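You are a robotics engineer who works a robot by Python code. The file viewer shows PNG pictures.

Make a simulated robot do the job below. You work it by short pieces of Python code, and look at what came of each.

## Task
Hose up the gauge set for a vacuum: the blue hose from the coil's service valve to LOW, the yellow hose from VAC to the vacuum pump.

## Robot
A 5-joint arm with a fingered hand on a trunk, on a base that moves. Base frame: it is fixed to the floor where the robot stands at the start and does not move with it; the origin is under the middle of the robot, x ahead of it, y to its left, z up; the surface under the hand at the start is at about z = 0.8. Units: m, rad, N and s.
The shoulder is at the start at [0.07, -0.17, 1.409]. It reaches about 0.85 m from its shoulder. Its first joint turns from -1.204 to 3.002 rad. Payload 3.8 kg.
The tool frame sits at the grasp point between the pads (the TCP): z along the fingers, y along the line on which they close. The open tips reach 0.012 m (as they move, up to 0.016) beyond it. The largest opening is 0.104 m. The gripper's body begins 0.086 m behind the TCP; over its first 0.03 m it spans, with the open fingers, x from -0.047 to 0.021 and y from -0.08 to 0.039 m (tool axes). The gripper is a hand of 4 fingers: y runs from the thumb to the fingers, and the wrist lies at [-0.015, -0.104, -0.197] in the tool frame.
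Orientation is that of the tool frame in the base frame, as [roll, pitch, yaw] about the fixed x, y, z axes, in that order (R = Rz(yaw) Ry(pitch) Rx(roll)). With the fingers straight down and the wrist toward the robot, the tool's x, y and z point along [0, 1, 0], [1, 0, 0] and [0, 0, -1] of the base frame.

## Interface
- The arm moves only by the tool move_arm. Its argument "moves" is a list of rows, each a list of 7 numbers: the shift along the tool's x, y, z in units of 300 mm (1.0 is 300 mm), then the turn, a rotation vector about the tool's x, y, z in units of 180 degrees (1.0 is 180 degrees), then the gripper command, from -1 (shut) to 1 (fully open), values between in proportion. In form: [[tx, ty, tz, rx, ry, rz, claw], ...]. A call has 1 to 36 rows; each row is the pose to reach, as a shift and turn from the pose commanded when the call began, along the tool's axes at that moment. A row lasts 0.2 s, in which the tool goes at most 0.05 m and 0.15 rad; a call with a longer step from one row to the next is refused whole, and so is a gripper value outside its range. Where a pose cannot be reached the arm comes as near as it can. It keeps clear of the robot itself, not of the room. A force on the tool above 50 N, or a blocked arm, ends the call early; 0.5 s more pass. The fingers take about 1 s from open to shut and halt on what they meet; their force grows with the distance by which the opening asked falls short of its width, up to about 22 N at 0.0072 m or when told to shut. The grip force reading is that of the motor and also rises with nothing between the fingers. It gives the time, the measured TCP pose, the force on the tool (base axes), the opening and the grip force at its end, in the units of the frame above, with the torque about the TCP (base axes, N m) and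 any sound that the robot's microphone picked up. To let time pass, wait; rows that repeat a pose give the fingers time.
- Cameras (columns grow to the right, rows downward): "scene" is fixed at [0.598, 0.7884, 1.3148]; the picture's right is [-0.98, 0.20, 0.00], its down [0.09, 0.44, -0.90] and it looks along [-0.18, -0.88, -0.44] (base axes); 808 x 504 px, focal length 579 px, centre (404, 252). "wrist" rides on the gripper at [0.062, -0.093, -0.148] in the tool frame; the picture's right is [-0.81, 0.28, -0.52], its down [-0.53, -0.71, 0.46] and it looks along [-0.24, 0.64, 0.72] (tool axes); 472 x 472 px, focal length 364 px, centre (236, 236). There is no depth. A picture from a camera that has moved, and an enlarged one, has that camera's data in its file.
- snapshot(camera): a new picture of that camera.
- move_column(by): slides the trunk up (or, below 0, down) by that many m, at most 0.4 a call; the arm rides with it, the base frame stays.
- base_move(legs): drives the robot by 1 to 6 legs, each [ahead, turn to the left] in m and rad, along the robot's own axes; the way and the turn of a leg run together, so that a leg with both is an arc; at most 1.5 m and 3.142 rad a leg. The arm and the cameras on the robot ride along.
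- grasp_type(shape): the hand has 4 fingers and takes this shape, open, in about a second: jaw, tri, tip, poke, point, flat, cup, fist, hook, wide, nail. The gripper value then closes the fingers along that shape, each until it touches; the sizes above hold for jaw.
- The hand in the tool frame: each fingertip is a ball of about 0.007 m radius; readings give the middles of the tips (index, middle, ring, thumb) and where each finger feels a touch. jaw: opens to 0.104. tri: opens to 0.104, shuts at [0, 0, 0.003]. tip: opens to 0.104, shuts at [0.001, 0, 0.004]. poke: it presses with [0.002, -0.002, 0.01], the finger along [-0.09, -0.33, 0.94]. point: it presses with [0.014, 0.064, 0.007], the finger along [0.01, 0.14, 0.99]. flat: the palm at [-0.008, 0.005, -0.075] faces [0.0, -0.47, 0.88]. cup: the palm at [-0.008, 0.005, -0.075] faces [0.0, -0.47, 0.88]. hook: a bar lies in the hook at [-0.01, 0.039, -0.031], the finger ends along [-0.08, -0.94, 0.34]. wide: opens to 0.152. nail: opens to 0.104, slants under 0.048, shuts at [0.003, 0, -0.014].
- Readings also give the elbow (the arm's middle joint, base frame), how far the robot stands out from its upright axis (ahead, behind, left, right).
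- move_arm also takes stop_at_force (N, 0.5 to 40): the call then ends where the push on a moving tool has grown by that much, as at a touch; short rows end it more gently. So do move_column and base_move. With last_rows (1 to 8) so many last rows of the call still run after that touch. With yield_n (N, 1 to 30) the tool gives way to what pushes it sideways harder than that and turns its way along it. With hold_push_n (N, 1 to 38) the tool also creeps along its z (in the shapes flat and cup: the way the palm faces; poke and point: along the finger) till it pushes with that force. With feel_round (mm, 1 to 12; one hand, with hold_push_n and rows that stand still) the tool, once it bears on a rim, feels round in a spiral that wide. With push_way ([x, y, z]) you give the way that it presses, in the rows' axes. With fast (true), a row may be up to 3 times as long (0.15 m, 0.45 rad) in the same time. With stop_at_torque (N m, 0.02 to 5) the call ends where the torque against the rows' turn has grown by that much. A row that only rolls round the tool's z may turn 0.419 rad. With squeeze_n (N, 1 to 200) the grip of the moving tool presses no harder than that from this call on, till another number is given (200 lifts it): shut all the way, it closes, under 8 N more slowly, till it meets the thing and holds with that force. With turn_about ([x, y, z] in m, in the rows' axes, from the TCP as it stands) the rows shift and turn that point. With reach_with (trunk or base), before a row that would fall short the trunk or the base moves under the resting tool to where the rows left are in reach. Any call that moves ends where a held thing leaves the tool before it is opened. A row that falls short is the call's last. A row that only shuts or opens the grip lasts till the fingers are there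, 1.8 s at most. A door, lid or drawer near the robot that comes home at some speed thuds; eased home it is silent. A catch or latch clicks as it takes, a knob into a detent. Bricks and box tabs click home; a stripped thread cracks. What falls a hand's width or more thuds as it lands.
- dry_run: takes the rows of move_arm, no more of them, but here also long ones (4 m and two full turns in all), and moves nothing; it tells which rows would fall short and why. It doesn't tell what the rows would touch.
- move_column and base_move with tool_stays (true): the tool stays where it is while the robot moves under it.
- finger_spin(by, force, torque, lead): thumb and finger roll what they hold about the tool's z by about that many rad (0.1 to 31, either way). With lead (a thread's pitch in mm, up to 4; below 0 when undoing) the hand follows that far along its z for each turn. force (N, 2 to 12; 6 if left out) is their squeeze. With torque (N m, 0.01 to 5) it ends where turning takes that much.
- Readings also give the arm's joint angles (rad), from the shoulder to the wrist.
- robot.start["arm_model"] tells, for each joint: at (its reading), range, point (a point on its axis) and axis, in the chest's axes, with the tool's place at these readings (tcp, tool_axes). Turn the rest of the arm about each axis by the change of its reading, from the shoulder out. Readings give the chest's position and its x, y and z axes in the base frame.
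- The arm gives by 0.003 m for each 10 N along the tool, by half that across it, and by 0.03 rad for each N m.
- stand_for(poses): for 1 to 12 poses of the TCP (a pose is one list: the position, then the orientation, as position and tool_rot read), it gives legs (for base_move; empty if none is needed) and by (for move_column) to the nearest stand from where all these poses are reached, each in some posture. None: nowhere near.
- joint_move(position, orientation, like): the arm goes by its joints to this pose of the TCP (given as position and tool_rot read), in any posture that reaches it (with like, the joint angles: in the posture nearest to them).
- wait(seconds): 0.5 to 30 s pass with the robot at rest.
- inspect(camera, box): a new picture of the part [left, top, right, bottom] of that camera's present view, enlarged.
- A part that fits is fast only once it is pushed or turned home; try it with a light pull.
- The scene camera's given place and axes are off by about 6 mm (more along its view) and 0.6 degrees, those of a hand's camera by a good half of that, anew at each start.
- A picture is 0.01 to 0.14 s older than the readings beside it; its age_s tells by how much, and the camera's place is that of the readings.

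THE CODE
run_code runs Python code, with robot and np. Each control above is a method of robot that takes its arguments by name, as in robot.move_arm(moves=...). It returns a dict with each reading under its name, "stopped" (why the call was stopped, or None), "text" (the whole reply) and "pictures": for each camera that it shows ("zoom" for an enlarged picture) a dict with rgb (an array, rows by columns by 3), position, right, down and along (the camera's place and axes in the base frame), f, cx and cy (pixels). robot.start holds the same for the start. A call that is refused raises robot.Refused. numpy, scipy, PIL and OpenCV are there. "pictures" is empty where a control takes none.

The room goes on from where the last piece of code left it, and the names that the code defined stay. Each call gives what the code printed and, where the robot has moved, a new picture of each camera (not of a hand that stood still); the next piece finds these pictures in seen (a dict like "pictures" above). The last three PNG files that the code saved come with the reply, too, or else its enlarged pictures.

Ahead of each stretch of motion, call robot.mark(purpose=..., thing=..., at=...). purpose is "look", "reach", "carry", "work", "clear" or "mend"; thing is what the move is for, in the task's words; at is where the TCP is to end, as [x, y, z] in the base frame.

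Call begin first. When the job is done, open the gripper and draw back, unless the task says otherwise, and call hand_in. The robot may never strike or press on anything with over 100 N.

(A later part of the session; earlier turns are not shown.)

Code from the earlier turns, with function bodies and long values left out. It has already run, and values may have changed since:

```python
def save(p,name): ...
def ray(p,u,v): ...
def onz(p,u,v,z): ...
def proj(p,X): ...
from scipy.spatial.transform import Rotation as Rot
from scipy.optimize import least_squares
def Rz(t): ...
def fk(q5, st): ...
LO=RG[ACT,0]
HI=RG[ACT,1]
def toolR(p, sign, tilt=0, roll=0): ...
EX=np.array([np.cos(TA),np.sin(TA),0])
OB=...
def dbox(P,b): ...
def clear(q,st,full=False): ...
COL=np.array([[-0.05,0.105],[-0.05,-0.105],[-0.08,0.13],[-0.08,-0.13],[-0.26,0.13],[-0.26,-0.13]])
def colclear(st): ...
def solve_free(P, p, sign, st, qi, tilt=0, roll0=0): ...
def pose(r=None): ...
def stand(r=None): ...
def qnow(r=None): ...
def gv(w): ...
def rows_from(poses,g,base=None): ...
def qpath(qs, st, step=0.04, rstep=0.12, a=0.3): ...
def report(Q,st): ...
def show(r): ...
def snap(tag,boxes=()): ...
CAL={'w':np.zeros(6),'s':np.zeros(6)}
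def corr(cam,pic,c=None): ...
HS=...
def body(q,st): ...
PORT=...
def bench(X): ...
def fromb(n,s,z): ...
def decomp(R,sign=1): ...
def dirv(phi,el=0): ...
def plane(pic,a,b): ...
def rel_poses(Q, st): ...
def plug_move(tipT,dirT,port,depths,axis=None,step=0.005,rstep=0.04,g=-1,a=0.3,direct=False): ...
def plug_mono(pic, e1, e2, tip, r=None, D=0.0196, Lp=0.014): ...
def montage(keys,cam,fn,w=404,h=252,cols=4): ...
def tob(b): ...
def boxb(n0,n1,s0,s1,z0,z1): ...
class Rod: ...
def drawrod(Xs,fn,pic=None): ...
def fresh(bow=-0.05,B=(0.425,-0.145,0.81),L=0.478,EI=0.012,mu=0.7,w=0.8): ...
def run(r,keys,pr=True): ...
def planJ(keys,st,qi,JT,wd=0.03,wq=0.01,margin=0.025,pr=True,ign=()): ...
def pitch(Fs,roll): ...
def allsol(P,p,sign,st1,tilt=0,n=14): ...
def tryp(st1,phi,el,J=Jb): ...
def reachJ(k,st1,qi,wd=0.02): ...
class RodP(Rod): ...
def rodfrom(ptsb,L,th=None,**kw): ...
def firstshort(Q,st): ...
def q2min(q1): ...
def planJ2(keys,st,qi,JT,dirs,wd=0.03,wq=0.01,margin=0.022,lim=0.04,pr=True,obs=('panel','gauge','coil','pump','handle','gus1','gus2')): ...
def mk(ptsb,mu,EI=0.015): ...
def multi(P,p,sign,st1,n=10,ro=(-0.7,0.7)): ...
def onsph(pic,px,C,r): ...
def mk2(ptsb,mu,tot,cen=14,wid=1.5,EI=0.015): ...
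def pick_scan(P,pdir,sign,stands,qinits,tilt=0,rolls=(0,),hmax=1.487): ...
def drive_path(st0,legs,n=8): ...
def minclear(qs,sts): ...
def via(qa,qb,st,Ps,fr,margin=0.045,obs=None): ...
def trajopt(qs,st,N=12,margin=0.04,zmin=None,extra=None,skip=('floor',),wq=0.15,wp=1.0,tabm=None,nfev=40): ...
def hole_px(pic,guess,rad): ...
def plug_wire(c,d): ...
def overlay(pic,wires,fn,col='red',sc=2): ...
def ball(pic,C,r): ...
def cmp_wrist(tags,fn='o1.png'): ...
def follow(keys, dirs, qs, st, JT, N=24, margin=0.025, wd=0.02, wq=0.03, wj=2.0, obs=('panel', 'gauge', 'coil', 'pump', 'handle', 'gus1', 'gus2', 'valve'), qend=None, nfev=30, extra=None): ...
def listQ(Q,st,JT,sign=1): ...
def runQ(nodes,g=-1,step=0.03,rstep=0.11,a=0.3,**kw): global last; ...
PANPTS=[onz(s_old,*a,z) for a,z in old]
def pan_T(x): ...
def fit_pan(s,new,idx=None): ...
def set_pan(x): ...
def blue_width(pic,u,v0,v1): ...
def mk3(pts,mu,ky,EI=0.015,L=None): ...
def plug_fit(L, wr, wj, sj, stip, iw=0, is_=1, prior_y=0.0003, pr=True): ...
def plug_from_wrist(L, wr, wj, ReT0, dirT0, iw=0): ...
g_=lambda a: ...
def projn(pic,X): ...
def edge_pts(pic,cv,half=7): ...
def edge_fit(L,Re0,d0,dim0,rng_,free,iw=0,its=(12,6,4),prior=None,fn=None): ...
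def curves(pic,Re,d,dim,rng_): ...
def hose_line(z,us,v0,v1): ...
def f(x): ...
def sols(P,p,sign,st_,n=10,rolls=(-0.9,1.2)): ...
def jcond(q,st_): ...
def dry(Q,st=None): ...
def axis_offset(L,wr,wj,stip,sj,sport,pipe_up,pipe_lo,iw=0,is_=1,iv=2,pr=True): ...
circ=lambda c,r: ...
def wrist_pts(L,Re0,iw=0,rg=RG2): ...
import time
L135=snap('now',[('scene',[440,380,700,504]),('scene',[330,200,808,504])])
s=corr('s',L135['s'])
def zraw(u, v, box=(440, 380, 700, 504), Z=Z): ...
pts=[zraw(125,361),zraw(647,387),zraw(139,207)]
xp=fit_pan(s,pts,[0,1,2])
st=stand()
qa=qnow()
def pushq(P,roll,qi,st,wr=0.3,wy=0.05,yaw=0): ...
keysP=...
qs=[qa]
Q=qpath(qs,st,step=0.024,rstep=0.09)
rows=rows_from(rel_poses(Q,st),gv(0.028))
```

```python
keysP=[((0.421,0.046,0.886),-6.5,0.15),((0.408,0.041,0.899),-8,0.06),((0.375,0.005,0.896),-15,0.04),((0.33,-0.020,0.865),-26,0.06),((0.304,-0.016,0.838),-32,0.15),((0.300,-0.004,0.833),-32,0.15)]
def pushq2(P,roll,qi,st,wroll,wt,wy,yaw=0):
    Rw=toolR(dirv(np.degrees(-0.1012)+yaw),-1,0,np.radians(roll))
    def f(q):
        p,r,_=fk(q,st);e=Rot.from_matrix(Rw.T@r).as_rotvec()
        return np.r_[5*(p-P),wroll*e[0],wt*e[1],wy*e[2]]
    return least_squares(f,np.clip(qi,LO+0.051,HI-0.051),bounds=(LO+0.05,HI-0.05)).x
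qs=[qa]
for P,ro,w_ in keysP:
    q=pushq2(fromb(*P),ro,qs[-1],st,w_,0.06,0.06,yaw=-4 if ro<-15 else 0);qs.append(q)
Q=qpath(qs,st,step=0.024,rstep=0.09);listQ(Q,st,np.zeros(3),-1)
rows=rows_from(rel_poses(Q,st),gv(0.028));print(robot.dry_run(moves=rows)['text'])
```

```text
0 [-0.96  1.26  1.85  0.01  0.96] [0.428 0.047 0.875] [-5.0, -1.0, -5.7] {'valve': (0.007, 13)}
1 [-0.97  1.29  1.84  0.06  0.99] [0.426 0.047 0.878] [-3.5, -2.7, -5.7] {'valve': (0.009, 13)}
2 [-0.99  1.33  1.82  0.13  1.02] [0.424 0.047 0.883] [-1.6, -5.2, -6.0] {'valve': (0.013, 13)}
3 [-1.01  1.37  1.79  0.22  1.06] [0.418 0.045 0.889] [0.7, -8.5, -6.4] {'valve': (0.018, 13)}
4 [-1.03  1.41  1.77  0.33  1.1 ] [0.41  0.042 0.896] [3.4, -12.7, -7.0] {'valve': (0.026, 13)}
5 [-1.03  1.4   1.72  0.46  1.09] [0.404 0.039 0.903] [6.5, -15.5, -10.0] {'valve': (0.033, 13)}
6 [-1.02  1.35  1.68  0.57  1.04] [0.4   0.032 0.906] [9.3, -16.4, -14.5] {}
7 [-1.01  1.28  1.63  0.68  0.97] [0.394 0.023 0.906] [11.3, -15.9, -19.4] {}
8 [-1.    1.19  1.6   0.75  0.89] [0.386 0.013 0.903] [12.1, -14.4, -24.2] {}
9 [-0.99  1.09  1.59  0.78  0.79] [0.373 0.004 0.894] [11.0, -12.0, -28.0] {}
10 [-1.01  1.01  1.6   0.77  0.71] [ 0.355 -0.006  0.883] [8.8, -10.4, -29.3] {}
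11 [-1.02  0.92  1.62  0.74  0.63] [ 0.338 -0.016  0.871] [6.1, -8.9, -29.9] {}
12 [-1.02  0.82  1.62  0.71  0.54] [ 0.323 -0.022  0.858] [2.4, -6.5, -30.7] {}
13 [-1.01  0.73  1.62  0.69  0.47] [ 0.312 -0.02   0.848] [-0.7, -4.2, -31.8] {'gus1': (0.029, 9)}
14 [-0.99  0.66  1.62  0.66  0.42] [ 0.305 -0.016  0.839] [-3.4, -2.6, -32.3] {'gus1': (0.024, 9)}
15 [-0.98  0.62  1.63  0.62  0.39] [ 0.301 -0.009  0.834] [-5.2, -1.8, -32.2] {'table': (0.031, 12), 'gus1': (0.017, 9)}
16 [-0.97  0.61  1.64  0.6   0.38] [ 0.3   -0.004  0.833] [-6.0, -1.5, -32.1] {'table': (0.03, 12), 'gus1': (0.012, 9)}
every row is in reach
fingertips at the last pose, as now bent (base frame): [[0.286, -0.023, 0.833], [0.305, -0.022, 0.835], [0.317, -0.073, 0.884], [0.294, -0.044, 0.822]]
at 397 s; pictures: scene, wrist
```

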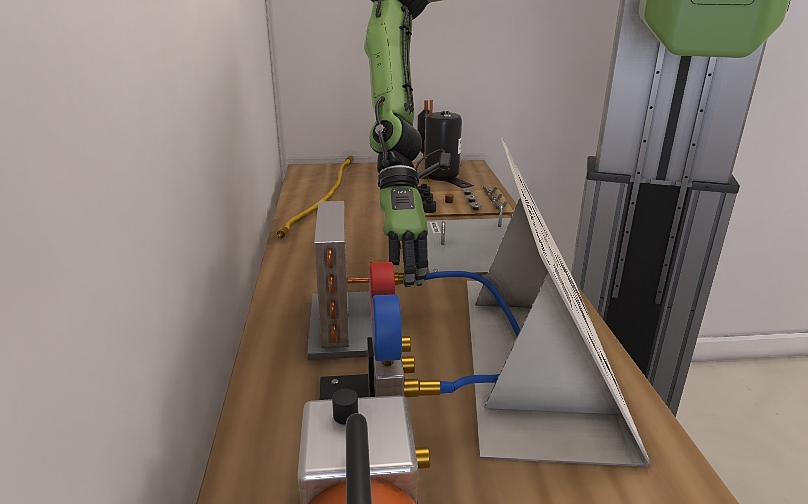

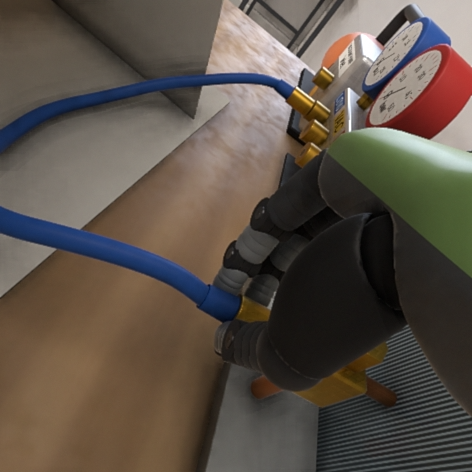

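```python
robot.mark(purpose='clear',thing='blue hose at the service valve',at=[float(v) for v in pose()[0]])
last=robot.move_arm(moves=[[0,0,0,0,0,0,gv(0.028)]]);show(last)
if not last['stopped'] and last['gripper_width']>0.024:
    robot.mark(purpose='mend',thing='instruction stand',at=[float(v) for v in fromb(0.300,-0.004,0.833)])
    ok=runQ(qs[1:],g=gv(0.028),step=0.024,rstep=0.09)
    L136=snap('prepush',[('scene',[440,380,700,504]),('scene',[380,230,560,342])])
```

```text
{'t': 400.2, 'stopped': None, 'position': [0.4303, 0.0041, 0.8727], 'tool_rot': [3.04, -0.004, 3.041], 'force': [-0.1, -0.3, 0.0], 'moment': [-0.02, 0.04, -0.03], 'gripper_width': 0.0279, 'gripper_force': 0.1, 'joint angles': [-0.955, 1.239, 0.0, 1.855, 0.0, -0.01, 0.942], 'chest position': [-0.0382, -0.0688, 1.3653], 'robot x, y, heading': [-0.0375, -0.069, 1.088]}
mean force: [-0.02, -0.08, 0.58]
fingertips: [[0.0088, 0.0211, 0.0035], [-0.01, 0.0212, 0.0043], [-0.0254, -0.0073, -0.0562], [0.0001, -0.0221, 0.0024]]
joints allow a turn about the tool's z of: [0.0, 0.0]
17 rows; end [ 0.2966 -0.0345  0.8329] [-0.97  0.61  1.64  0.6   0.38] {'coil': (0.036, 2), 'valve': (0.006, 13), 'gus1': (0.012, 10), 'table': (0.03, 12), 'stud': (0.04, 0), 'stud3': (0.059, 3)}
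would fall short: row 1, 2, 3, 4, 5, 6 (row 1: the arm can't take that pose from this posture; short by 0.004 m and 0.017 rad; no clear posture reaches the last pose from here; with reach_with the robot looks for a place from which the rows are in reach)
at 400 s; pictures: scene, wrist, z1.png, z2.png
```

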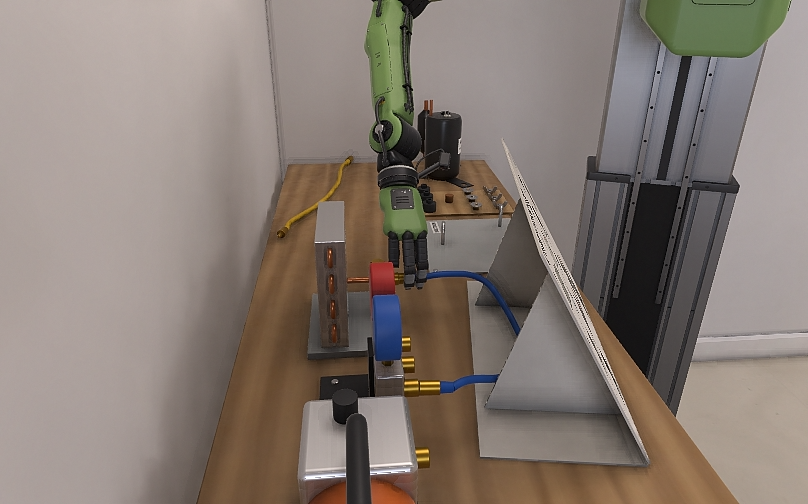

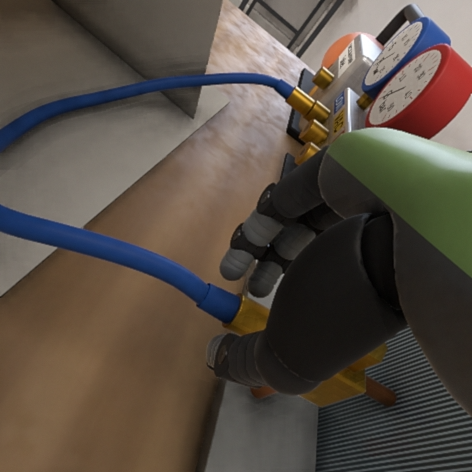

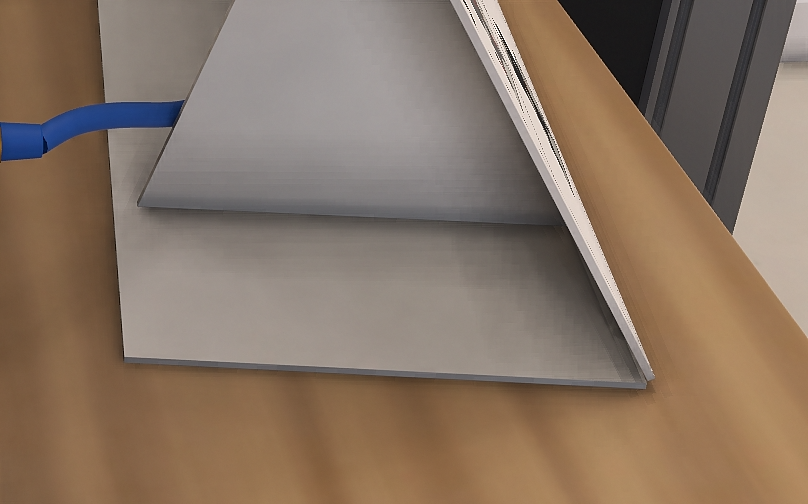

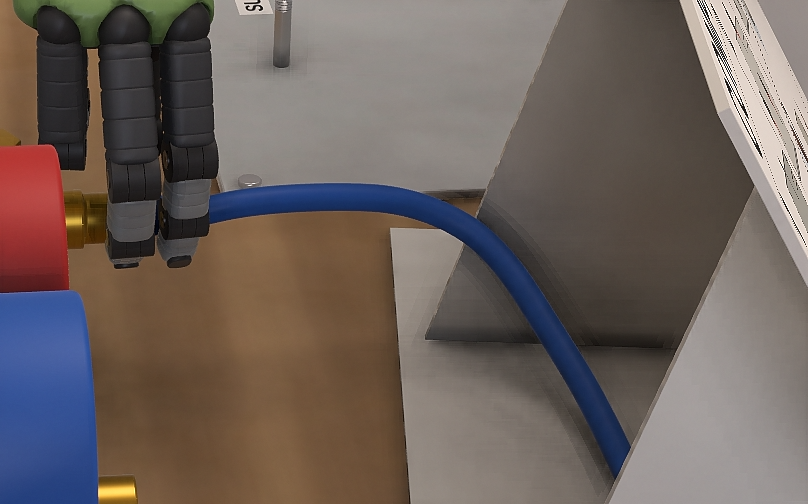

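```python
st=stand();qa=qnow()
print(robot.dry_run(moves=[[0,0,0,0,0,0,gv(0.028)]])['text'])
for dh in (0,0.03,0.045,0.06):
  st2=st+np.array([0,0,0,dh])
  for P in [(0.30,-0.004,0.833),(0.30,0.03,0.833)]:
    q=pushq2(fromb(*P),-32,qs[-1],st2,0.15,0.06,0.06,yaw=-4);p,r,_=fk(q,st2);print(dh,P,q.round(2),bench(p).round(3),[float(v) for v in decomp(r,-1).values()],clear(q,st2,True))
for stp in (0.024,0.016,0.012):
    Q=qpath([qa]+qs[1:],st,step=stp,rstep=stp*3.75)
    rows=rows_from(rel_poses(Q,st),gv(0.028));print(len(rows),robot.dry_run(moves=rows[:36])['text'][:200])
```

```text
every row is in reach
fingertips at the last pose, as now bent (base frame): [[0.42, 0.028, 0.868], [0.438, 0.026, 0.868], [0.451, -0.009, 0.925], [0.425, -0.016, 0.865]]
0 (0.3, -0.004, 0.833) [-0.96  0.61  1.64  0.6   0.39] [ 0.3   -0.004  0.833] [-5.9, -1.5, -32.1] {'table': (0.03, 12), 'gus1': (0.012, 9), 'stud': (0.04, 0), 'stud3': (0.06, 3)}
0 (0.3, 0.03, 0.833) [-0.91  0.56  1.7   0.47  0.36] [0.3   0.03  0.833] [-9.0, -0.3, -32.0] {'table': (0.03, 12), 'gus1': (0.0, 9), 'stud': (0.051, 0), 'stud3': (0.044, 3)}
0.03 (0.3, -0.004, 0.833) [-0.9   0.5   1.54  0.6   0.31] [ 0.3   -0.004  0.833] [-11.3, 0.6, -32.0] {'table': (0.03, 12), 'gus1': (0.011, 9), 'stud': (0.047, 0), 'stud3': (0.047, 3)}
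0.03 (0.3, 0.03, 0.833) [-0.85  0.45  1.6   0.49  0.29] [0.3   0.03  0.833] [-13.8, 1.4, -32.1] {'table': (0.03, 12), 'gus1': (0.001, 9), 'stud': (0.058, 0), 'stud3': (0.036, 3)}
0.045 (0.3, -0.004, 0.833) [-0.86  0.45  1.48  0.62  0.28] [ 0.3   -0.004  0.833] [-13.5, 1.4, -32.0] {'table': (0.03, 12), 'gus1': (0.01, 9), 'stud': (0.05, 0), 'stud3': (0.043, 3)}
0.045 (0.3, 0.03, 0.833) [-0.81  0.41  1.54  0.51  0.26] [0.3   0.03  0.833] [-15.6, 2.1, -32.1] {'panel': (0.059, 7), 'table': (0.03, 12), 'gus1': (0.002, 9), 'stud3': (0.034, 3)}
0.06 (0.3, -0.004, 0.833) [-0.82  0.41  1.42  0.64  0.26] [ 0.3   -0.004  0.833] [-15.4, 2.1, -32.1] {'table': (0.03, 12), 'gus1': (0.01, 9), 'stud': (0.054, 0), 'stud3': (0.04, 3)}
0.06 (0.3, 0.03, 0.833) [-0.78  0.37  1.47  0.54  0.23] [0.3   0.03  0.833] [-17.2, 2.7, -32.2] {'panel': (0.057, 5), 'table': (0.03, 12), 'gus1': (0.002, 9), 'stud3': (0.033, 3)}
17 would fall short: row 1, 2, 3, 4, 5, 6 (row 1: the arm can't take that pose from this posture; short by 0.004 m and 0.017 rad; no clear posture reaches the last pose from here; with reach_with the rob
25 would fall short: row 1, 6, 7 (row 1: the arm can't take that pose from this posture; short by 0.004 m and 0.017 rad; no clear posture reaches the last pose from here; with reach_with the robot looks 
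33 would fall short: row 9 (row 9: the arm can't take that pose from this posture; short by 0.003 m and 0.035 rad; no clear posture reaches the last pose from here; with reach_with the robot looks for a
at 400 s; pictures: scene, wrist
```

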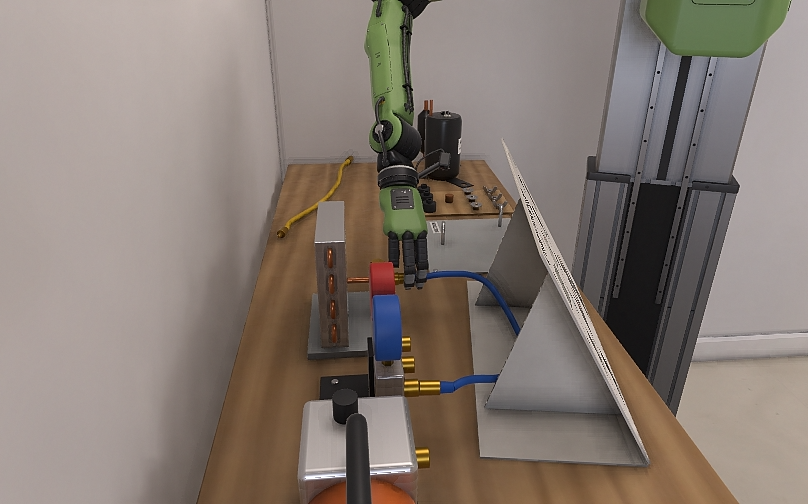

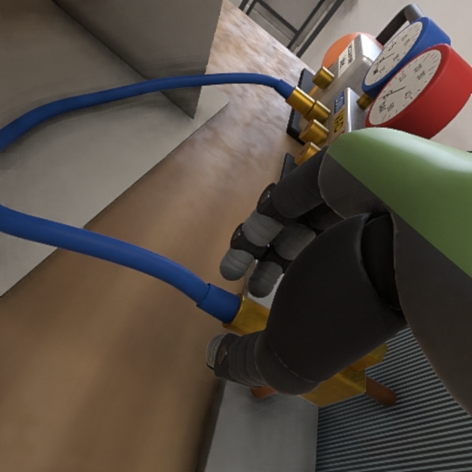

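```python
robot.mark(purpose='clear',thing='blue hose at the service valve',at=[float(v) for v in pose()[0]+np.array([0,0,0.035])])
last=robot.move_column(by=0.035);show(last)
st=stand();qa=qnow()
keysP=[((0.405,0.025,0.905),-11,0.06),((0.37,-0.003,0.892),-19,0.04),((0.33,-0.020,0.865),-27,0.06),((0.304,-0.016,0.838),-32,0.15),((0.300,-0.004,0.833),-32,0.15)]
qs=[qa]
for P,ro,w_ in keysP:
    qs.append(pushq2(fromb(*P),ro,qs[-1],st,w_,0.06,0.06,yaw=-4 if ro<-15 else 0))
Q=qpath(qs,st,step=0.024,rstep=0.09);listQ(Q,st,np.zeros(3),-1)
if not last['stopped'] and minclear(Q[:-2],[st]) and min(v[0] for v in minclear(Q[:-2],[st]).values())>0.012:
    robot.mark(purpose='mend',thing='instruction stand',at=[float(v) for v in fromb(0.300,-0.004,0.833)])
    ok=runQ(qs[1:],g=gv(0.028),step=0.024,rstep=0.09)
    L136=snap('prepush',[('scene',[440,380,700,504]),('scene',[400,230,580,342])])
```

```text
{'t': 401.3, 'stopped': None, 'position': [0.4302, 0.0029, 0.9079], 'tool_rot': [3.042, -0.006, 3.041], 'force': [0.1, 0.0, 0.5], 'moment': [-0.01, -0.03, -0.01], 'gripper_width': 0.0278, 'gripper_force': 0.1, 'joint angles': [-0.955, 1.241, 0.0, 1.855, 0.0, -0.01, 0.944], 'chest position': [-0.0367, -0.0701, 1.4004], 'robot x, y, heading': [-0.0375, -0.069, 1.088]}
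fingertips: [[0.0088, 0.0211, 0.0035], [-0.01, 0.0212, 0.0043], [-0.0254, -0.0073, -0.0562], [0.0001, -0.0221, 0.0024]]
0 [-0.97  1.24  1.85  0.02  0.94] [0.425 0.042 0.907] [-4.9, -1.4, -6.0] {}
1 [-0.99  1.24  1.83  0.09  0.94] [0.415 0.034 0.905] [-3.1, -3.5, -6.7] {}
2 [-1.02  1.23  1.8   0.2   0.92] [0.402 0.022 0.904] [-0.4, -6.1, -8.1] {}
3 [-1.04  1.17  1.79  0.25  0.87] [0.385 0.008 0.898] [-0.4, -7.8, -10.0] {}
4 [-1.04  1.07  1.77  0.32  0.8 ] [ 0.367 -0.005  0.891] [-0.9, -8.7, -13.1] {}
5 [-1.03  0.96  1.72  0.42  0.71] [ 0.352 -0.012  0.885] [-0.8, -8.1, -18.0] {}
6 [-1.01  0.87  1.68  0.5   0.61] [ 0.343 -0.016  0.878] [-1.3, -6.2, -22.6] {}
7 [-0.98  0.76  1.62  0.57  0.52] [ 0.333 -0.019  0.869] [-3.0, -3.8, -26.5] {}
8 [-0.95  0.64  1.56  0.62  0.42] [ 0.321 -0.024  0.852] [-6.4, -1.5, -29.2] {'gus1': (0.032, 9)}
9 [-0.92  0.54  1.52  0.64  0.34] [ 0.308 -0.021  0.84 ] [-9.7, -0.0, -31.2] {'gus1': (0.026, 9)}
10 [-0.9   0.49  1.52  0.63  0.31] [ 0.301 -0.01   0.836] [-11.4, 0.6, -32.2] {'table': (0.032, 12), 'gus1': (0.017, 9)}
11 [-0.89  0.48  1.53  0.6   0.3 ] [ 0.3   -0.004  0.833] [-12.2, 0.9, -32.0] {'table': (0.03, 12), 'gus1': (0.011, 9)}
12 rows; end [ 0.2981 -0.0343  0.833 ] [-0.89  0.48  1.53  0.6   0.3 ] {'coil': (0.053, 8), 'valve': (0.037, 13), 'gus1': (0.011, 9), 'table': (0.03, 12), 'stud': (0.048, 0), 'stud3': (0.046, 3)}
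every row is in reach
{'t': 404.2, 'stopped': None, 'position': [0.2954, -0.0329, 0.8336], 'tool_rot': [2.578, 0.009, 2.928], 'force': [0.5, -0.7, 0.7], 'moment': [0.02, 0.05, -0.02], 'gripper_width': 0.0278, 'gripper_force': 0.0, 'joint angles': [-0.89, 0.475, 0.0, 1.534, 0.0, 0.604, 0.302], 'chest position': [-0.0377, -0.0703, 1.399], 'robot x, y, heading': [-0.0375, -0.069, 1.088]}
fingertips: [[0.0088, 0.0211, 0.0035], [-0.0093, 0.0203, 0.0023], [-0.0254, -0.0073, -0.0562], [0.0001, -0.0221, 0.0024]]
touch: [-, [-0.0039, 0.0397, -0.002], -, -]
joints allow a turn about the tool's z of: [0.0, 0.0]
at 404 s; pictures: scene, wrist, z1.png, z2.png
```

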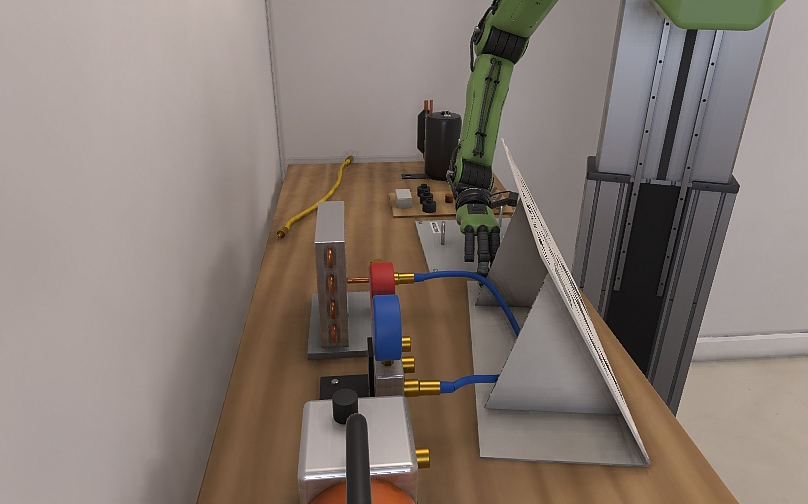

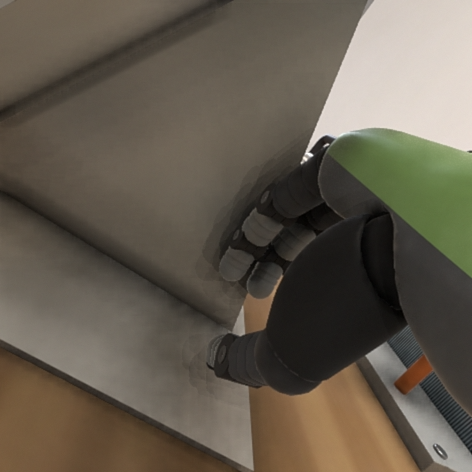

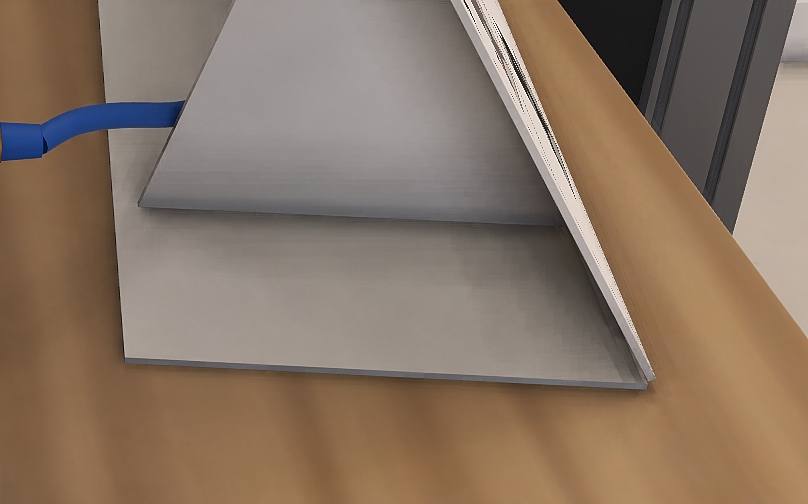

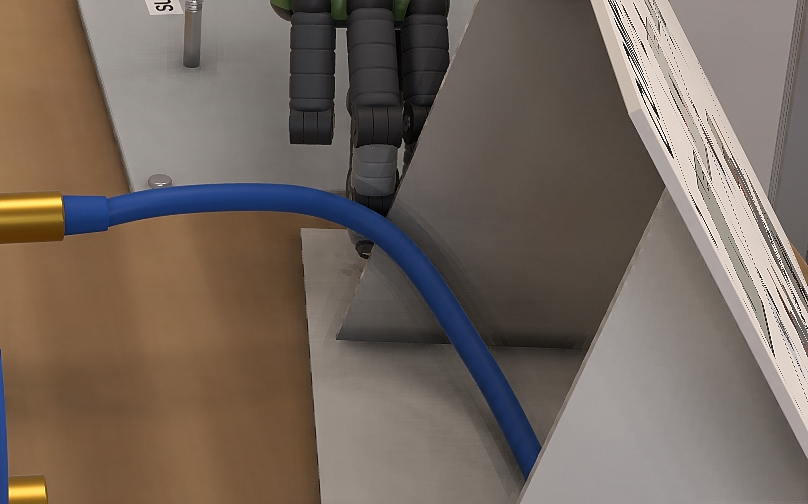

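```python
st=stand();qa=qnow();P0=bench(fk(qa,st)[0]);print(P0)
qs=[qa]
for ds in (0.012,0.026):
    qs.append(pushq2(fromb(P0[0]-0.001,P0[1]+ds,0.833),-32,qs[-1],st,0.15,0.06,0.06,yaw=-5))
robot.mark(purpose='mend',thing='instruction stand',at=[float(v) for v in fk(qs[-1],st)[0]])
ok=runQ(qs[1:],g=gv(0.028),step=0.005,rstep=0.05,stop_at_force=5)
L137=snap('pushed',[('scene',[440,380,700,504]),('scene',[400,230,580,342])])
```

```text
[ 0.2972 -0.0042  0.8331]
7 rows; end [ 0.2969 -0.0083  0.833 ] [-0.85  0.44  1.58  0.51  0.28] {'table': (0.03, 12), 'gus1': (-0.009, 9), 'stud': (0.049, 0), 'stud3': (0.036, 3), 'panel': (0.058, 7)}
every row is in reach
{'t': 405.9, 'stopped': None, 'position': [0.2968, -0.0073, 0.8328], 'tool_rot': [2.583, 0.024, 2.897], 'force': [-1.2, -3.5, 0.5], 'moment': [0.11, -0.02, -0.01], 'gripper_width': 0.027, 'gripper_force': 0.1, 'joint angles': [-0.853, 0.44, 0.0, 1.576, 0.0, 0.515, 0.278], 'chest position': [-0.038, -0.0705, 1.399], 'robot x, y, heading': [-0.0375, -0.069, 1.088]}
fingertips: [[0.0078, 0.0199, 0.0041], [-0.0089, 0.0207, 0.0042], [-0.0254, -0.0073, -0.0562], [0.0001, -0.0221, 0.0024]]
touch: [[0.0095, 0.0366, -0.0061], -, -, -]
joints allow a turn about the tool's z of: [0.0, 0.0]
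at 406 s; pictures: scene, wrist, z1.png, z2.png
```

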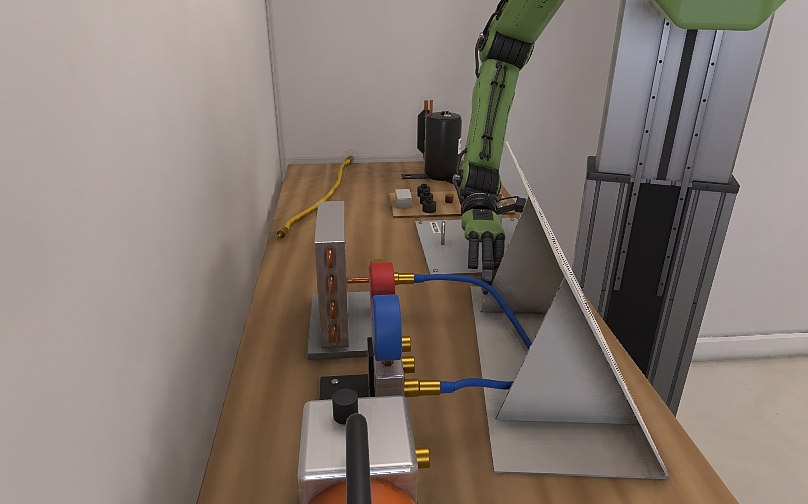

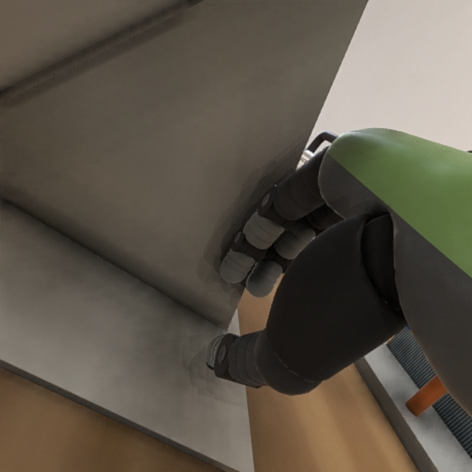

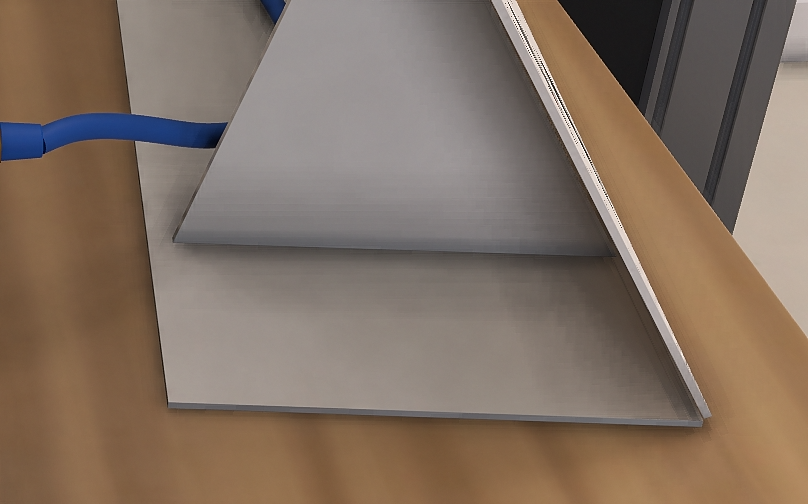

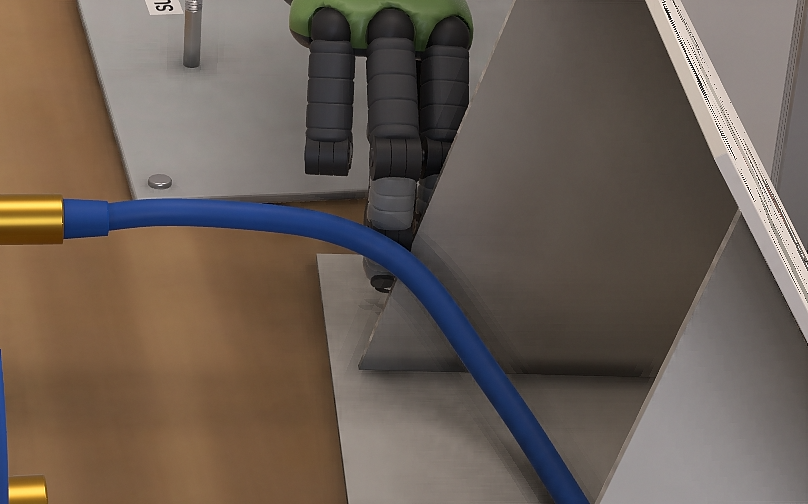

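```python
s=corr('s',L137['s']); Z=L137['z'][0]
def zraw(Z,S,u,v):
    o,d=ray(Z,u,v); return proj(S,o+d)
pts=[zraw(Z,L137['s'],*p) for p in ((168,406),(702,426),(174,242))];print(pts)
xp=fit_pan(s,pts,[0,1,2]); set_pan(xp)
L138=snap('yellow',[('scene',[235,190,343,257]),('scene',[250,140,430,252]),('scene',[310,140,400,196])])
```

```text
[array([494.1031, 472.4715]), array([665.9769, 478.909 ]), array([496.0334, 419.6893])]
shift (n,s) mm [-23.6 -19.8] turn deg -3.4 res [ 0.1 -0.5  0.5  0.1 -0.6  0.4]
gusset feet [array([0.315, 0.052, 0.804]), array([0.349, 0.3  , 0.804])] top corner [ 0.272 -0.03   1.064]
at 406 s; pictures: z1.png, z2.png, z3.png
```

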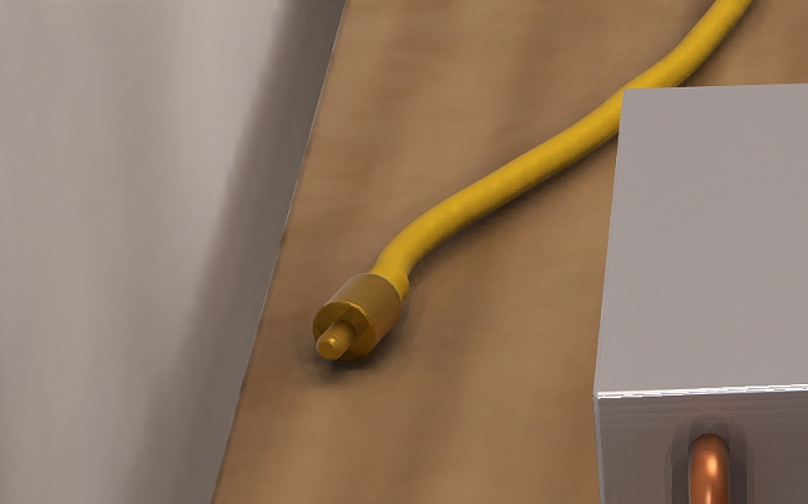

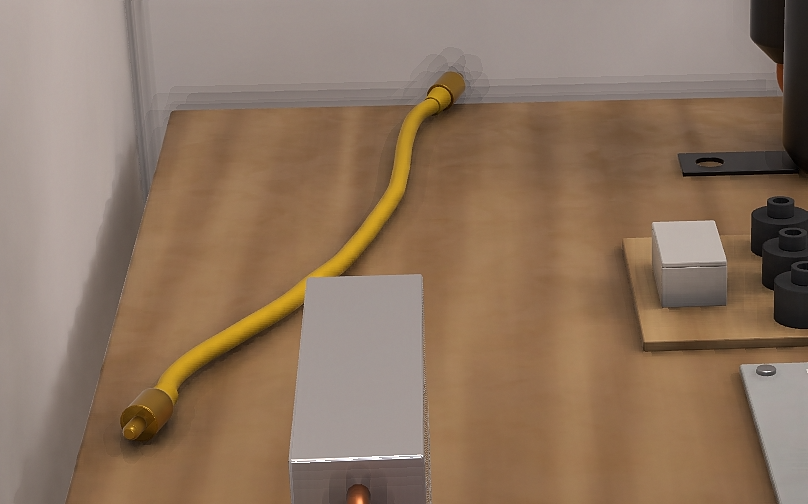

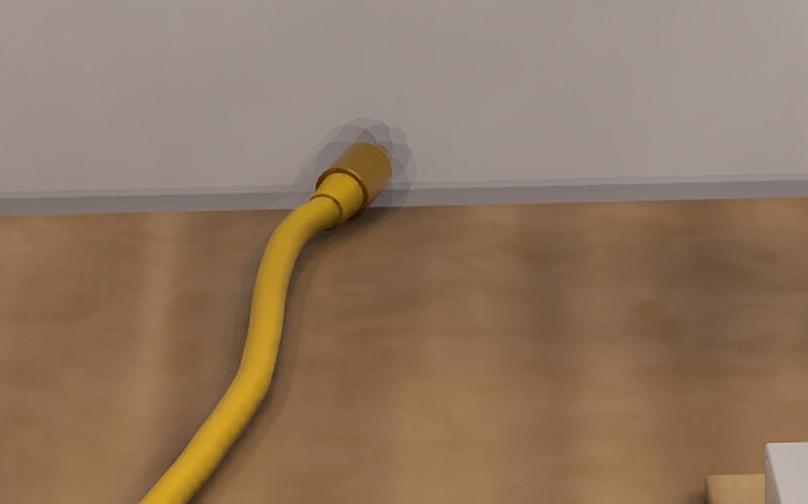

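```python
print(PORT)
t0=time.time()
def scan2(P,p,sign,xs,ys,heads,hs,qis,ign=(5,7,9,10,13),minc=0.0):
    out=[]
    for x in xs:
     for y in ys:
      for hd in heads:
       if colclear((x,y,np.radians(hd)))<0.015: continue
       for h in hs:
        st_=(x,y,np.radians(hd),h);sol=[]
        for qi,r0 in qis:
            q,ro,e=solve_free(P,p,sign,st_,np.array(qi,float),0,r0)
            if e>3e-4 or q[2]<0.3 or abs(q[4])>2.93 or abs(q[3])>1.93 or q[0]<-1.1 or q[1]<q2min(q[0])+0.01 or any(np.abs(q-o).max()<0.03 for o in sol): continue
            sol.append(q)
            B,rr=body(q,st_);m=np.ones(len(B),bool);m[list(ign)]=False
            c={k:round(float((dbox(B[m],b)-rr[m]).min()),3) for k,b in OB.items()}
            if min(c.values())>minc: out.append((min(c.values()),x,y,hd,h,round(np.degrees(ro),1),q.round(2).tolist(),round(jcond(q,st_),4),{k:v for k,v in c.items() if v<0.04}))
    out.sort(key=lambda o:-o[0]);return out
oP=scan2(PORT['PUMP']-EX*0.015,EX,-1,(-0.1,-0.04,0.02),(-0.05,0.05,0.15,0.25),(45,60,75,90),(1.35,1.42,1.48),[((-0.9,1.2,1.8,0,0.9),0),((-0.5,1.0,1.2,-0.3,1.0),0.2)])
print(time.time()-t0,len(oP))
for y in (-0.05,0.05,0.15,0.25):
    for o in [o for o in oP if o[2]==y][:8]: print(o)
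```

```text
{'SV': array([0.4505, 0.0016, 0.8705]), 'HIGH': array([0.4689, 0.1753, 0.8697]), 'VAC': array([0.4733, 0.2204, 0.8703]), 'LOW': array([0.4776, 0.2627, 0.8695]), 'PUMP': array([0.4903, 0.373 , 0.8712])}
16.37612295150757 4
(0.02, 0.02, -0.05, 45, 1.35, np.float64(21.9), [0.85, -0.21, 0.59, -1.23, -0.54], np.float64(0.0045), {'panel': 0.022, 'pump': 0.02, 'handle': 0.026})
(0.016, 0.02, 0.05, 45, 1.42, np.float64(27.5), [0.59, -0.12, 0.86, -1.32, -0.63], np.float64(0.012), {'panel': 0.023, 'pump': 0.016, 'handle': 0.026})
(0.009, 0.02, 0.15, 45, 1.48, np.float64(35.2), [0.45, -0.02, 0.89, -1.31, -0.67], np.float64(0.0149), {'panel': 0.037, 'pump': 0.009, 'handle': 0.026})
(0.002, -0.04, 0.25, 90, 1.48, np.float64(0.7), [-0.89, 0.87, 1.24, 0.25, 0.95], np.float64(0.0152), {'panel': 0.038, 'gauge': 0.002, 'pump': 0.026, 'handle': 0.026})
at 406 s; pictures: none, as the robot has not moved
```

```python
t0=time.time()
oP=scan2(PORT['PUMP']-EX*0.015,EX,-1,(-0.04,0.0,0.04),(-0.02,0.04,0.10,0.16),(35,45,55,65),(1.38,1.43,1.48),[((0.59,-0.12,0.86,-1.32,-0.63),0.45)],minc=-0.02)
print(time.time()-t0,len(oP))
for o in oP[:40]: print(o)
```

```text
4.53302788734436 48
(0.02, 0.04, -0.02, 45, 1.43, np.float64(22.7), [0.8, -0.19, 0.4, -1.0, -0.56], np.float64(0.002), {'panel': 0.021, 'pump': 0.02, 'handle': 0.026})
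(0.018, 0.0, 0.1, 35, 1.43, np.float64(24.3), [0.57, -0.18, 0.84, -1.26, -0.77], np.float64(0.0139), {'panel': 0.021, 'pump': 0.018, 'handle': 0.026})
(0.018, 0.04, 0.04, 45, 1.43, np.float64(24.6), [0.54, -0.15, 0.91, -1.27, -0.62], np.float64(0.013), {'panel': 0.021, 'pump': 0.018, 'handle': 0.026})
(0.017, 0.0, 0.04, 35, 1.38, np.float64(19.9), [0.67, -0.25, 0.82, -1.28, -0.72], np.float64(0.0117), {'panel': 0.017, 'pump': 0.022, 'handle': 0.026})
(0.017, 0.04, 0.04, 45, 1.48, np.float64(26.4), [0.69, -0.14, 0.44, -0.99, -0.61], np.float64(0.0041), {'panel': 0.022, 'pump': 0.017, 'handle': 0.026})
(0.017, 0.04, 0.16, 35, 1.48, np.float64(25.6), [0.35, -0.15, 1.03, -1.25, -0.82], np.float64(0.0201), {'panel': 0.022, 'pump': 0.017, 'handle': 0.026})
(0.016, -0.04, 0.1, 35, 1.38, np.float64(27.3), [0.71, -0.16, 0.78, -1.37, -0.76], np.float64(0.0118), {'panel': 0.018, 'pump': 0.016, 'handle': 0.026})
(0.014, 0.0, 0.04, 45, 1.38, np.float64(28.6), [0.67, -0.11, 0.86, -1.42, -0.62], np.float64(0.0115), {'panel': 0.014, 'pump': 0.015, 'handle': 0.026})
(0.014, 0.0, 0.04, 45, 1.43, np.float64(29.8), [0.79, -0.1, 0.46, -1.14, -0.61], np.float64(0.0041), {'panel': 0.027, 'pump': 0.014, 'handle': 0.026})
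(0.014, 0.0, 0.16, 35, 1.48, np.float64(29.0), [0.52, -0.12, 0.75, -1.18, -0.81], np.float64(0.0137), {'panel': 0.025, 'pump': 0.014, 'handle': 0.026})
(0.014, 0.04, 0.1, 45, 1.48, np.float64(29.6), [0.47, -0.09, 0.85, -1.22, -0.65], np.float64(0.0135), {'panel': 0.026, 'pump': 0.014, 'handle': 0.026})
(0.013, 0.0, 0.16, 35, 1.43, np.float64(28.1), [0.45, -0.13, 1.06, -1.41, -0.81], np.float64(0.0194), {'panel': 0.013, 'pump': 0.015, 'handle': 0.026})
(0.013, 0.04, 0.1, 45, 1.43, np.float64(28.8), [0.41, -0.09, 1.13, -1.43, -0.65], np.float64(0.0173), {'panel': 0.013, 'pump': 0.015, 'handle': 0.026})
(0.012, -0.04, 0.16, 35, 1.43, np.float64(31.4), [0.63, -0.09, 0.76, -1.32, -0.81], np.float64(0.0131), {'panel': 0.029, 'pump': 0.012, 'handle': 0.026})
(0.012, 0.04, -0.02, 45, 1.38, np.float64(20.0), [0.64, -0.2, 0.88, -1.28, -0.58], np.float64(0.0108), {'panel': 0.012, 'pump': 0.022, 'handle': 0.026})
(0.011, 0.0, 0.1, 45, 1.43, np.float64(33.0), [0.57, -0.05, 0.86, -1.38, -0.66], np.float64(0.0131), {'panel': 0.032, 'pump': 0.011, 'handle': 0.026})
(0.01, 0.0, 0.1, 45, 1.48, np.float64(33.6), [0.72, -0.05, 0.4, -1.07, -0.65], np.float64(0.0038), {'panel': 0.034, 'pump': 0.01, 'handle': 0.026})
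(0.01, 0.04, 0.16, 45, 1.48, np.float64(34.2), [0.35, -0.03, 1.05, -1.36, -0.67], np.float64(0.0176), {'panel': 0.035, 'pump': 0.01, 'handle': 0.026})
(0.008, -0.04, 0.1, 45, 1.38, np.float64(36.1), [0.7, -0.01, 0.81, -1.49, -0.68], np.float64(0.0121), {'panel': 0.015, 'pump': 0.008, 'handle': 0.026})
(0.008, -0.04, 0.1, 45, 1.43, np.float64(36.2), [0.82, -0.01, 0.39, -1.2, -0.67], np.float64(0.0037), {'pump': 0.008, 'handle': 0.026})
(0.006, 0.0, 0.16, 45, 1.43, np.float64(37.5), [0.45, 0.01, 1.06, -1.52, -0.69], np.float64(0.0176), {'panel': 0.012, 'pump': 0.006, 'handle': 0.026})
(0.006, 0.0, 0.16, 45, 1.48, np.float64(37.5), [0.51, 0.01, 0.78, -1.3, -0.69], np.float64(0.0129), {'pump': 0.006, 'handle': 0.026})
(0.004, 0.0, 0.04, 55, 1.38, np.float64(39.9), [0.71, 0.03, 0.77, -1.53, -0.53], np.float64(0.0098), {'panel': 0.023, 'pump': 0.004, 'handle': 0.026})
(0.004, 0.0, 0.04, 55, 1.43, np.float64(39.4), [0.84, 0.03, 0.34, -1.21, -0.53], np.float64(0.0027), {'pump': 0.004, 'handle': 0.026})
(0.003, -0.04, 0.16, 45, 1.43, np.float64(40.2), [0.61, 0.04, 0.78, -1.43, -0.71], np.float64(0.0129), {'panel': 0.029, 'pump': 0.003, 'handle': 0.026})
(-0.001, 0.0, 0.1, 55, 1.43, np.float64(44.2), [0.61, 0.08, 0.77, -1.48, -0.56], np.float64(0.0108), {'panel': 0.035, 'pump': -0.001, 'handle': 0.026})
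(-0.001, 0.04, 0.16, 45, 1.43, np.float64(33.9), [0.31, -0.04, 1.28, -1.55, -0.67], np.float64(0.0201), {'panel': -0.001, 'pump': 0.01, 'handle': 0.026})
(-0.002, 0.04, 0.16, 55, 1.48, np.float64(45.7), [0.38, 0.08, 0.96, -1.47, -0.55], np.float64(0.0141), {'panel': 0.039, 'pump': -0.002, 'handle': 0.026})
(-0.003, 0.04, 0.16, 55, 1.43, np.float64(46.5), [0.35, 0.09, 1.19, -1.68, -0.55], np.float64(0.017), {'panel': 0.002, 'pump': -0.003, 'handle': 0.026})
(-0.004, -0.04, 0.1, 55, 1.38, np.float64(46.8), [0.72, 0.13, 0.72, -1.59, -0.6], np.float64(0.011), {'panel': 0.018, 'pump': -0.004, 'handle': 0.026})
(-0.004, -0.04, 0.16, 35, 1.38, np.float64(30.8), [0.58, -0.09, 1.02, -1.53, -0.81], np.float64(0.0181), {'panel': -0.004, 'pump': 0.013, 'handle': 0.026})
(-0.005, 0.0, 0.16, 55, 1.48, np.float64(48.2), [0.54, 0.12, 0.66, -1.38, -0.58], np.float64(0.0101), {'pump': -0.005, 'handle': 0.026})
(-0.007, -0.04, 0.16, 45, 1.38, np.float64(40.5), [0.58, 0.05, 1.02, -1.64, -0.71], np.float64(0.0174), {'panel': -0.007, 'pump': 0.003, 'handle': 0.026})
(-0.007, 0.0, 0.16, 55, 1.43, np.float64(49.5), [0.48, 0.13, 0.96, -1.62, -0.58], np.float64(0.015), {'panel': 0.017, 'pump': -0.007, 'handle': 0.026})
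(-0.008, -0.04, 0.16, 55, 1.43, np.float64(50.8), [0.63, 0.17, 0.67, -1.51, -0.63], np.float64(0.0111), {'panel': 0.03, 'pump': -0.008, 'handle': 0.026})
(-0.008, 0.0, 0.1, 55, 1.38, np.float64(44.8), [0.57, 0.09, 1.01, -1.7, -0.56], np.float64(0.0146), {'panel': -0.008, 'pump': -0.002, 'handle': 0.026})
(-0.009, -0.04, 0.16, 55, 1.38, np.float64(52.1), [0.59, 0.19, 0.93, -1.73, -0.63], np.float64(0.0158), {'panel': -0.005, 'pump': -0.009, 'handle': 0.026})
(-0.009, 0.0, 0.04, 65, 1.38, np.float64(52.3), [0.8, 0.17, 0.52, -1.57, -0.48], np.float64(0.0072), {'panel': 0.035, 'pump': -0.009, 'handle': 0.026})
(-0.009, 0.0, 0.1, 35, 1.38, np.float64(23.0), [0.53, -0.2, 1.09, -1.45, -0.77], np.float64(0.0181), {'panel': -0.009, 'pump': 0.019, 'handle': 0.026})
(-0.011, 0.0, 0.1, 45, 1.38, np.float64(32.6), [0.54, -0.05, 1.1, -1.58, -0.66], np.float64(0.0166), {'panel': -0.011, 'pump': 0.011, 'handle': 0.026})
at 406 s; pictures: none, as the robot has not moved
```

```python
t0=time.time()
stands=[(x,y,hd) for x in (-0.04,0.02) for y in (-0.02,0.04,0.10) for hd in (15,30,45,60)]
for ph in (-96,):
    o=pick_scan(fromb(0.44,-0.22,0.8127),dirv(ph),-1,stands,[(-0.6,0.3,1.5,0,-0.5),(-0.3,0.0,1.0,-0.8,-1.0),(-0.9,0.6,1.2,0.5,-0.5),(0.2,0.3,1.0,-1.0,-1.5)])
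    for a in o: print(ph,a)
print(time.time()-t0)
```

```text
-96 ((-0.04, 0.1, 30), 0, np.float64(1.424), [-0.67, 0.84, 1.33, -0.25, 1.3], {'stud': (0.056, 11)})
-96 ((0.02, -0.02, 15), 0, np.float64(1.438), [-0.44, 0.42, 1.62, -0.61, 0.66], {'stud': (0.056, 11)})
-96 ((0.02, 0.1, 15), 0, np.float64(1.318), [-0.86, 1.16, 1.87, -0.54, 1.45], {'stud': (0.056, 11)})
3.649435520172119
at 406 s; pictures: none, as the robot has not moved
```

```python
Z=corr('s',L138['z'][0])
Fr=onz(Z,343,331,0.8097);T=onz(Z,330,346,0.8097);J=onz(Z,392,264,0.8097)
print(bench(Fr),bench(T),bench(J),np.degrees(np.arctan2(*(T-J)[1::-1])),np.linalg.norm(T-J))
dY=dirv(70);CY=Fr-dY*0.01225;print(CY,bench(CY))
overlay(Z,plug_wire(CY,dY),'o1.png')
t0=time.time()
stands=[(x,y,hd) for x in (-0.0375,0.02,0.08) for y in (-0.13,-0.069,0.0) for hd in (-15,0,15,30,45)]
o=pick_scan(CY+np.array([0,0,0.003]),dY,1,stands,[(-0.3,0.5,1.3,-0.3,1.0),(0.3,0.0,1.0,-0.8,0.8),(-0.8,1.0,1.2,0.3,1.5)])
for a in o: print(a)
print(time.time()-t0)
```

```text
[ 0.6661 -0.2783  0.8097] [ 0.6688 -0.2685  0.8097] [ 0.6563 -0.324   0.8097] 71.47464395529504 0.056920679875611994
[ 0.6304 -0.3557  0.8097] [ 0.6631 -0.2902  0.8097]
((-0.0375, -0.13, 15), 0, np.float64(1.342), [0.39, 0.36, 1.09, -0.93, 0.57], {'wall': (0.001, 9)})
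((-0.0375, -0.069, 0), 0, np.float64(1.221), [0.61, 0.21, 1.22, -1.21, 0.28], {'wall': (0.001, 9)})
((0.02, -0.13, 15), 0, np.float64(1.352), [0.18, 0.38, 1.34, -0.99, 0.64], {'wall': (0.001, 9)})
((0.02, -0.13, 30), 0, np.float64(1.459), [0.06, 0.51, 0.93, -0.58, 0.95], {'wall': (0.001, 9)})
((0.02, -0.069, 0), 0, np.float64(1.311), [0.39, 0.21, 1.26, -1.04, 0.33], {'wall': (0.001, 9)})
((0.02, 0.0, -15), 0, np.float64(1.127), [0.72, 0.05, 1.38, -1.45, 0.07], {'wall': (0.001, 9), 'stud': (-0.005, 29)})
((0.02, 0.0, 45), 0, np.float64(1.314), [-1.14, 1.39, 1.34, -0.36, 2.39], {'wall': (0.001, 9)})
((0.08, -0.13, 15), 0, np.float64(1.344), [-0.01, 0.41, 1.61, -1.08, 0.73], {'wall': (0.001, 9)})
((0.08, -0.069, 0), 0, np.float64(1.359), [0.2, 0.23, 1.36, -0.95, 0.37], {'wall': (0.001, 9)})
((0.08, -0.069, 15), 0, np.float64(1.478), [0.13, 0.38, 0.89, -0.49, 0.66], {'wall': (0.001, 9)})
5.637678861618042
at 406 s; pictures: o1.png
```

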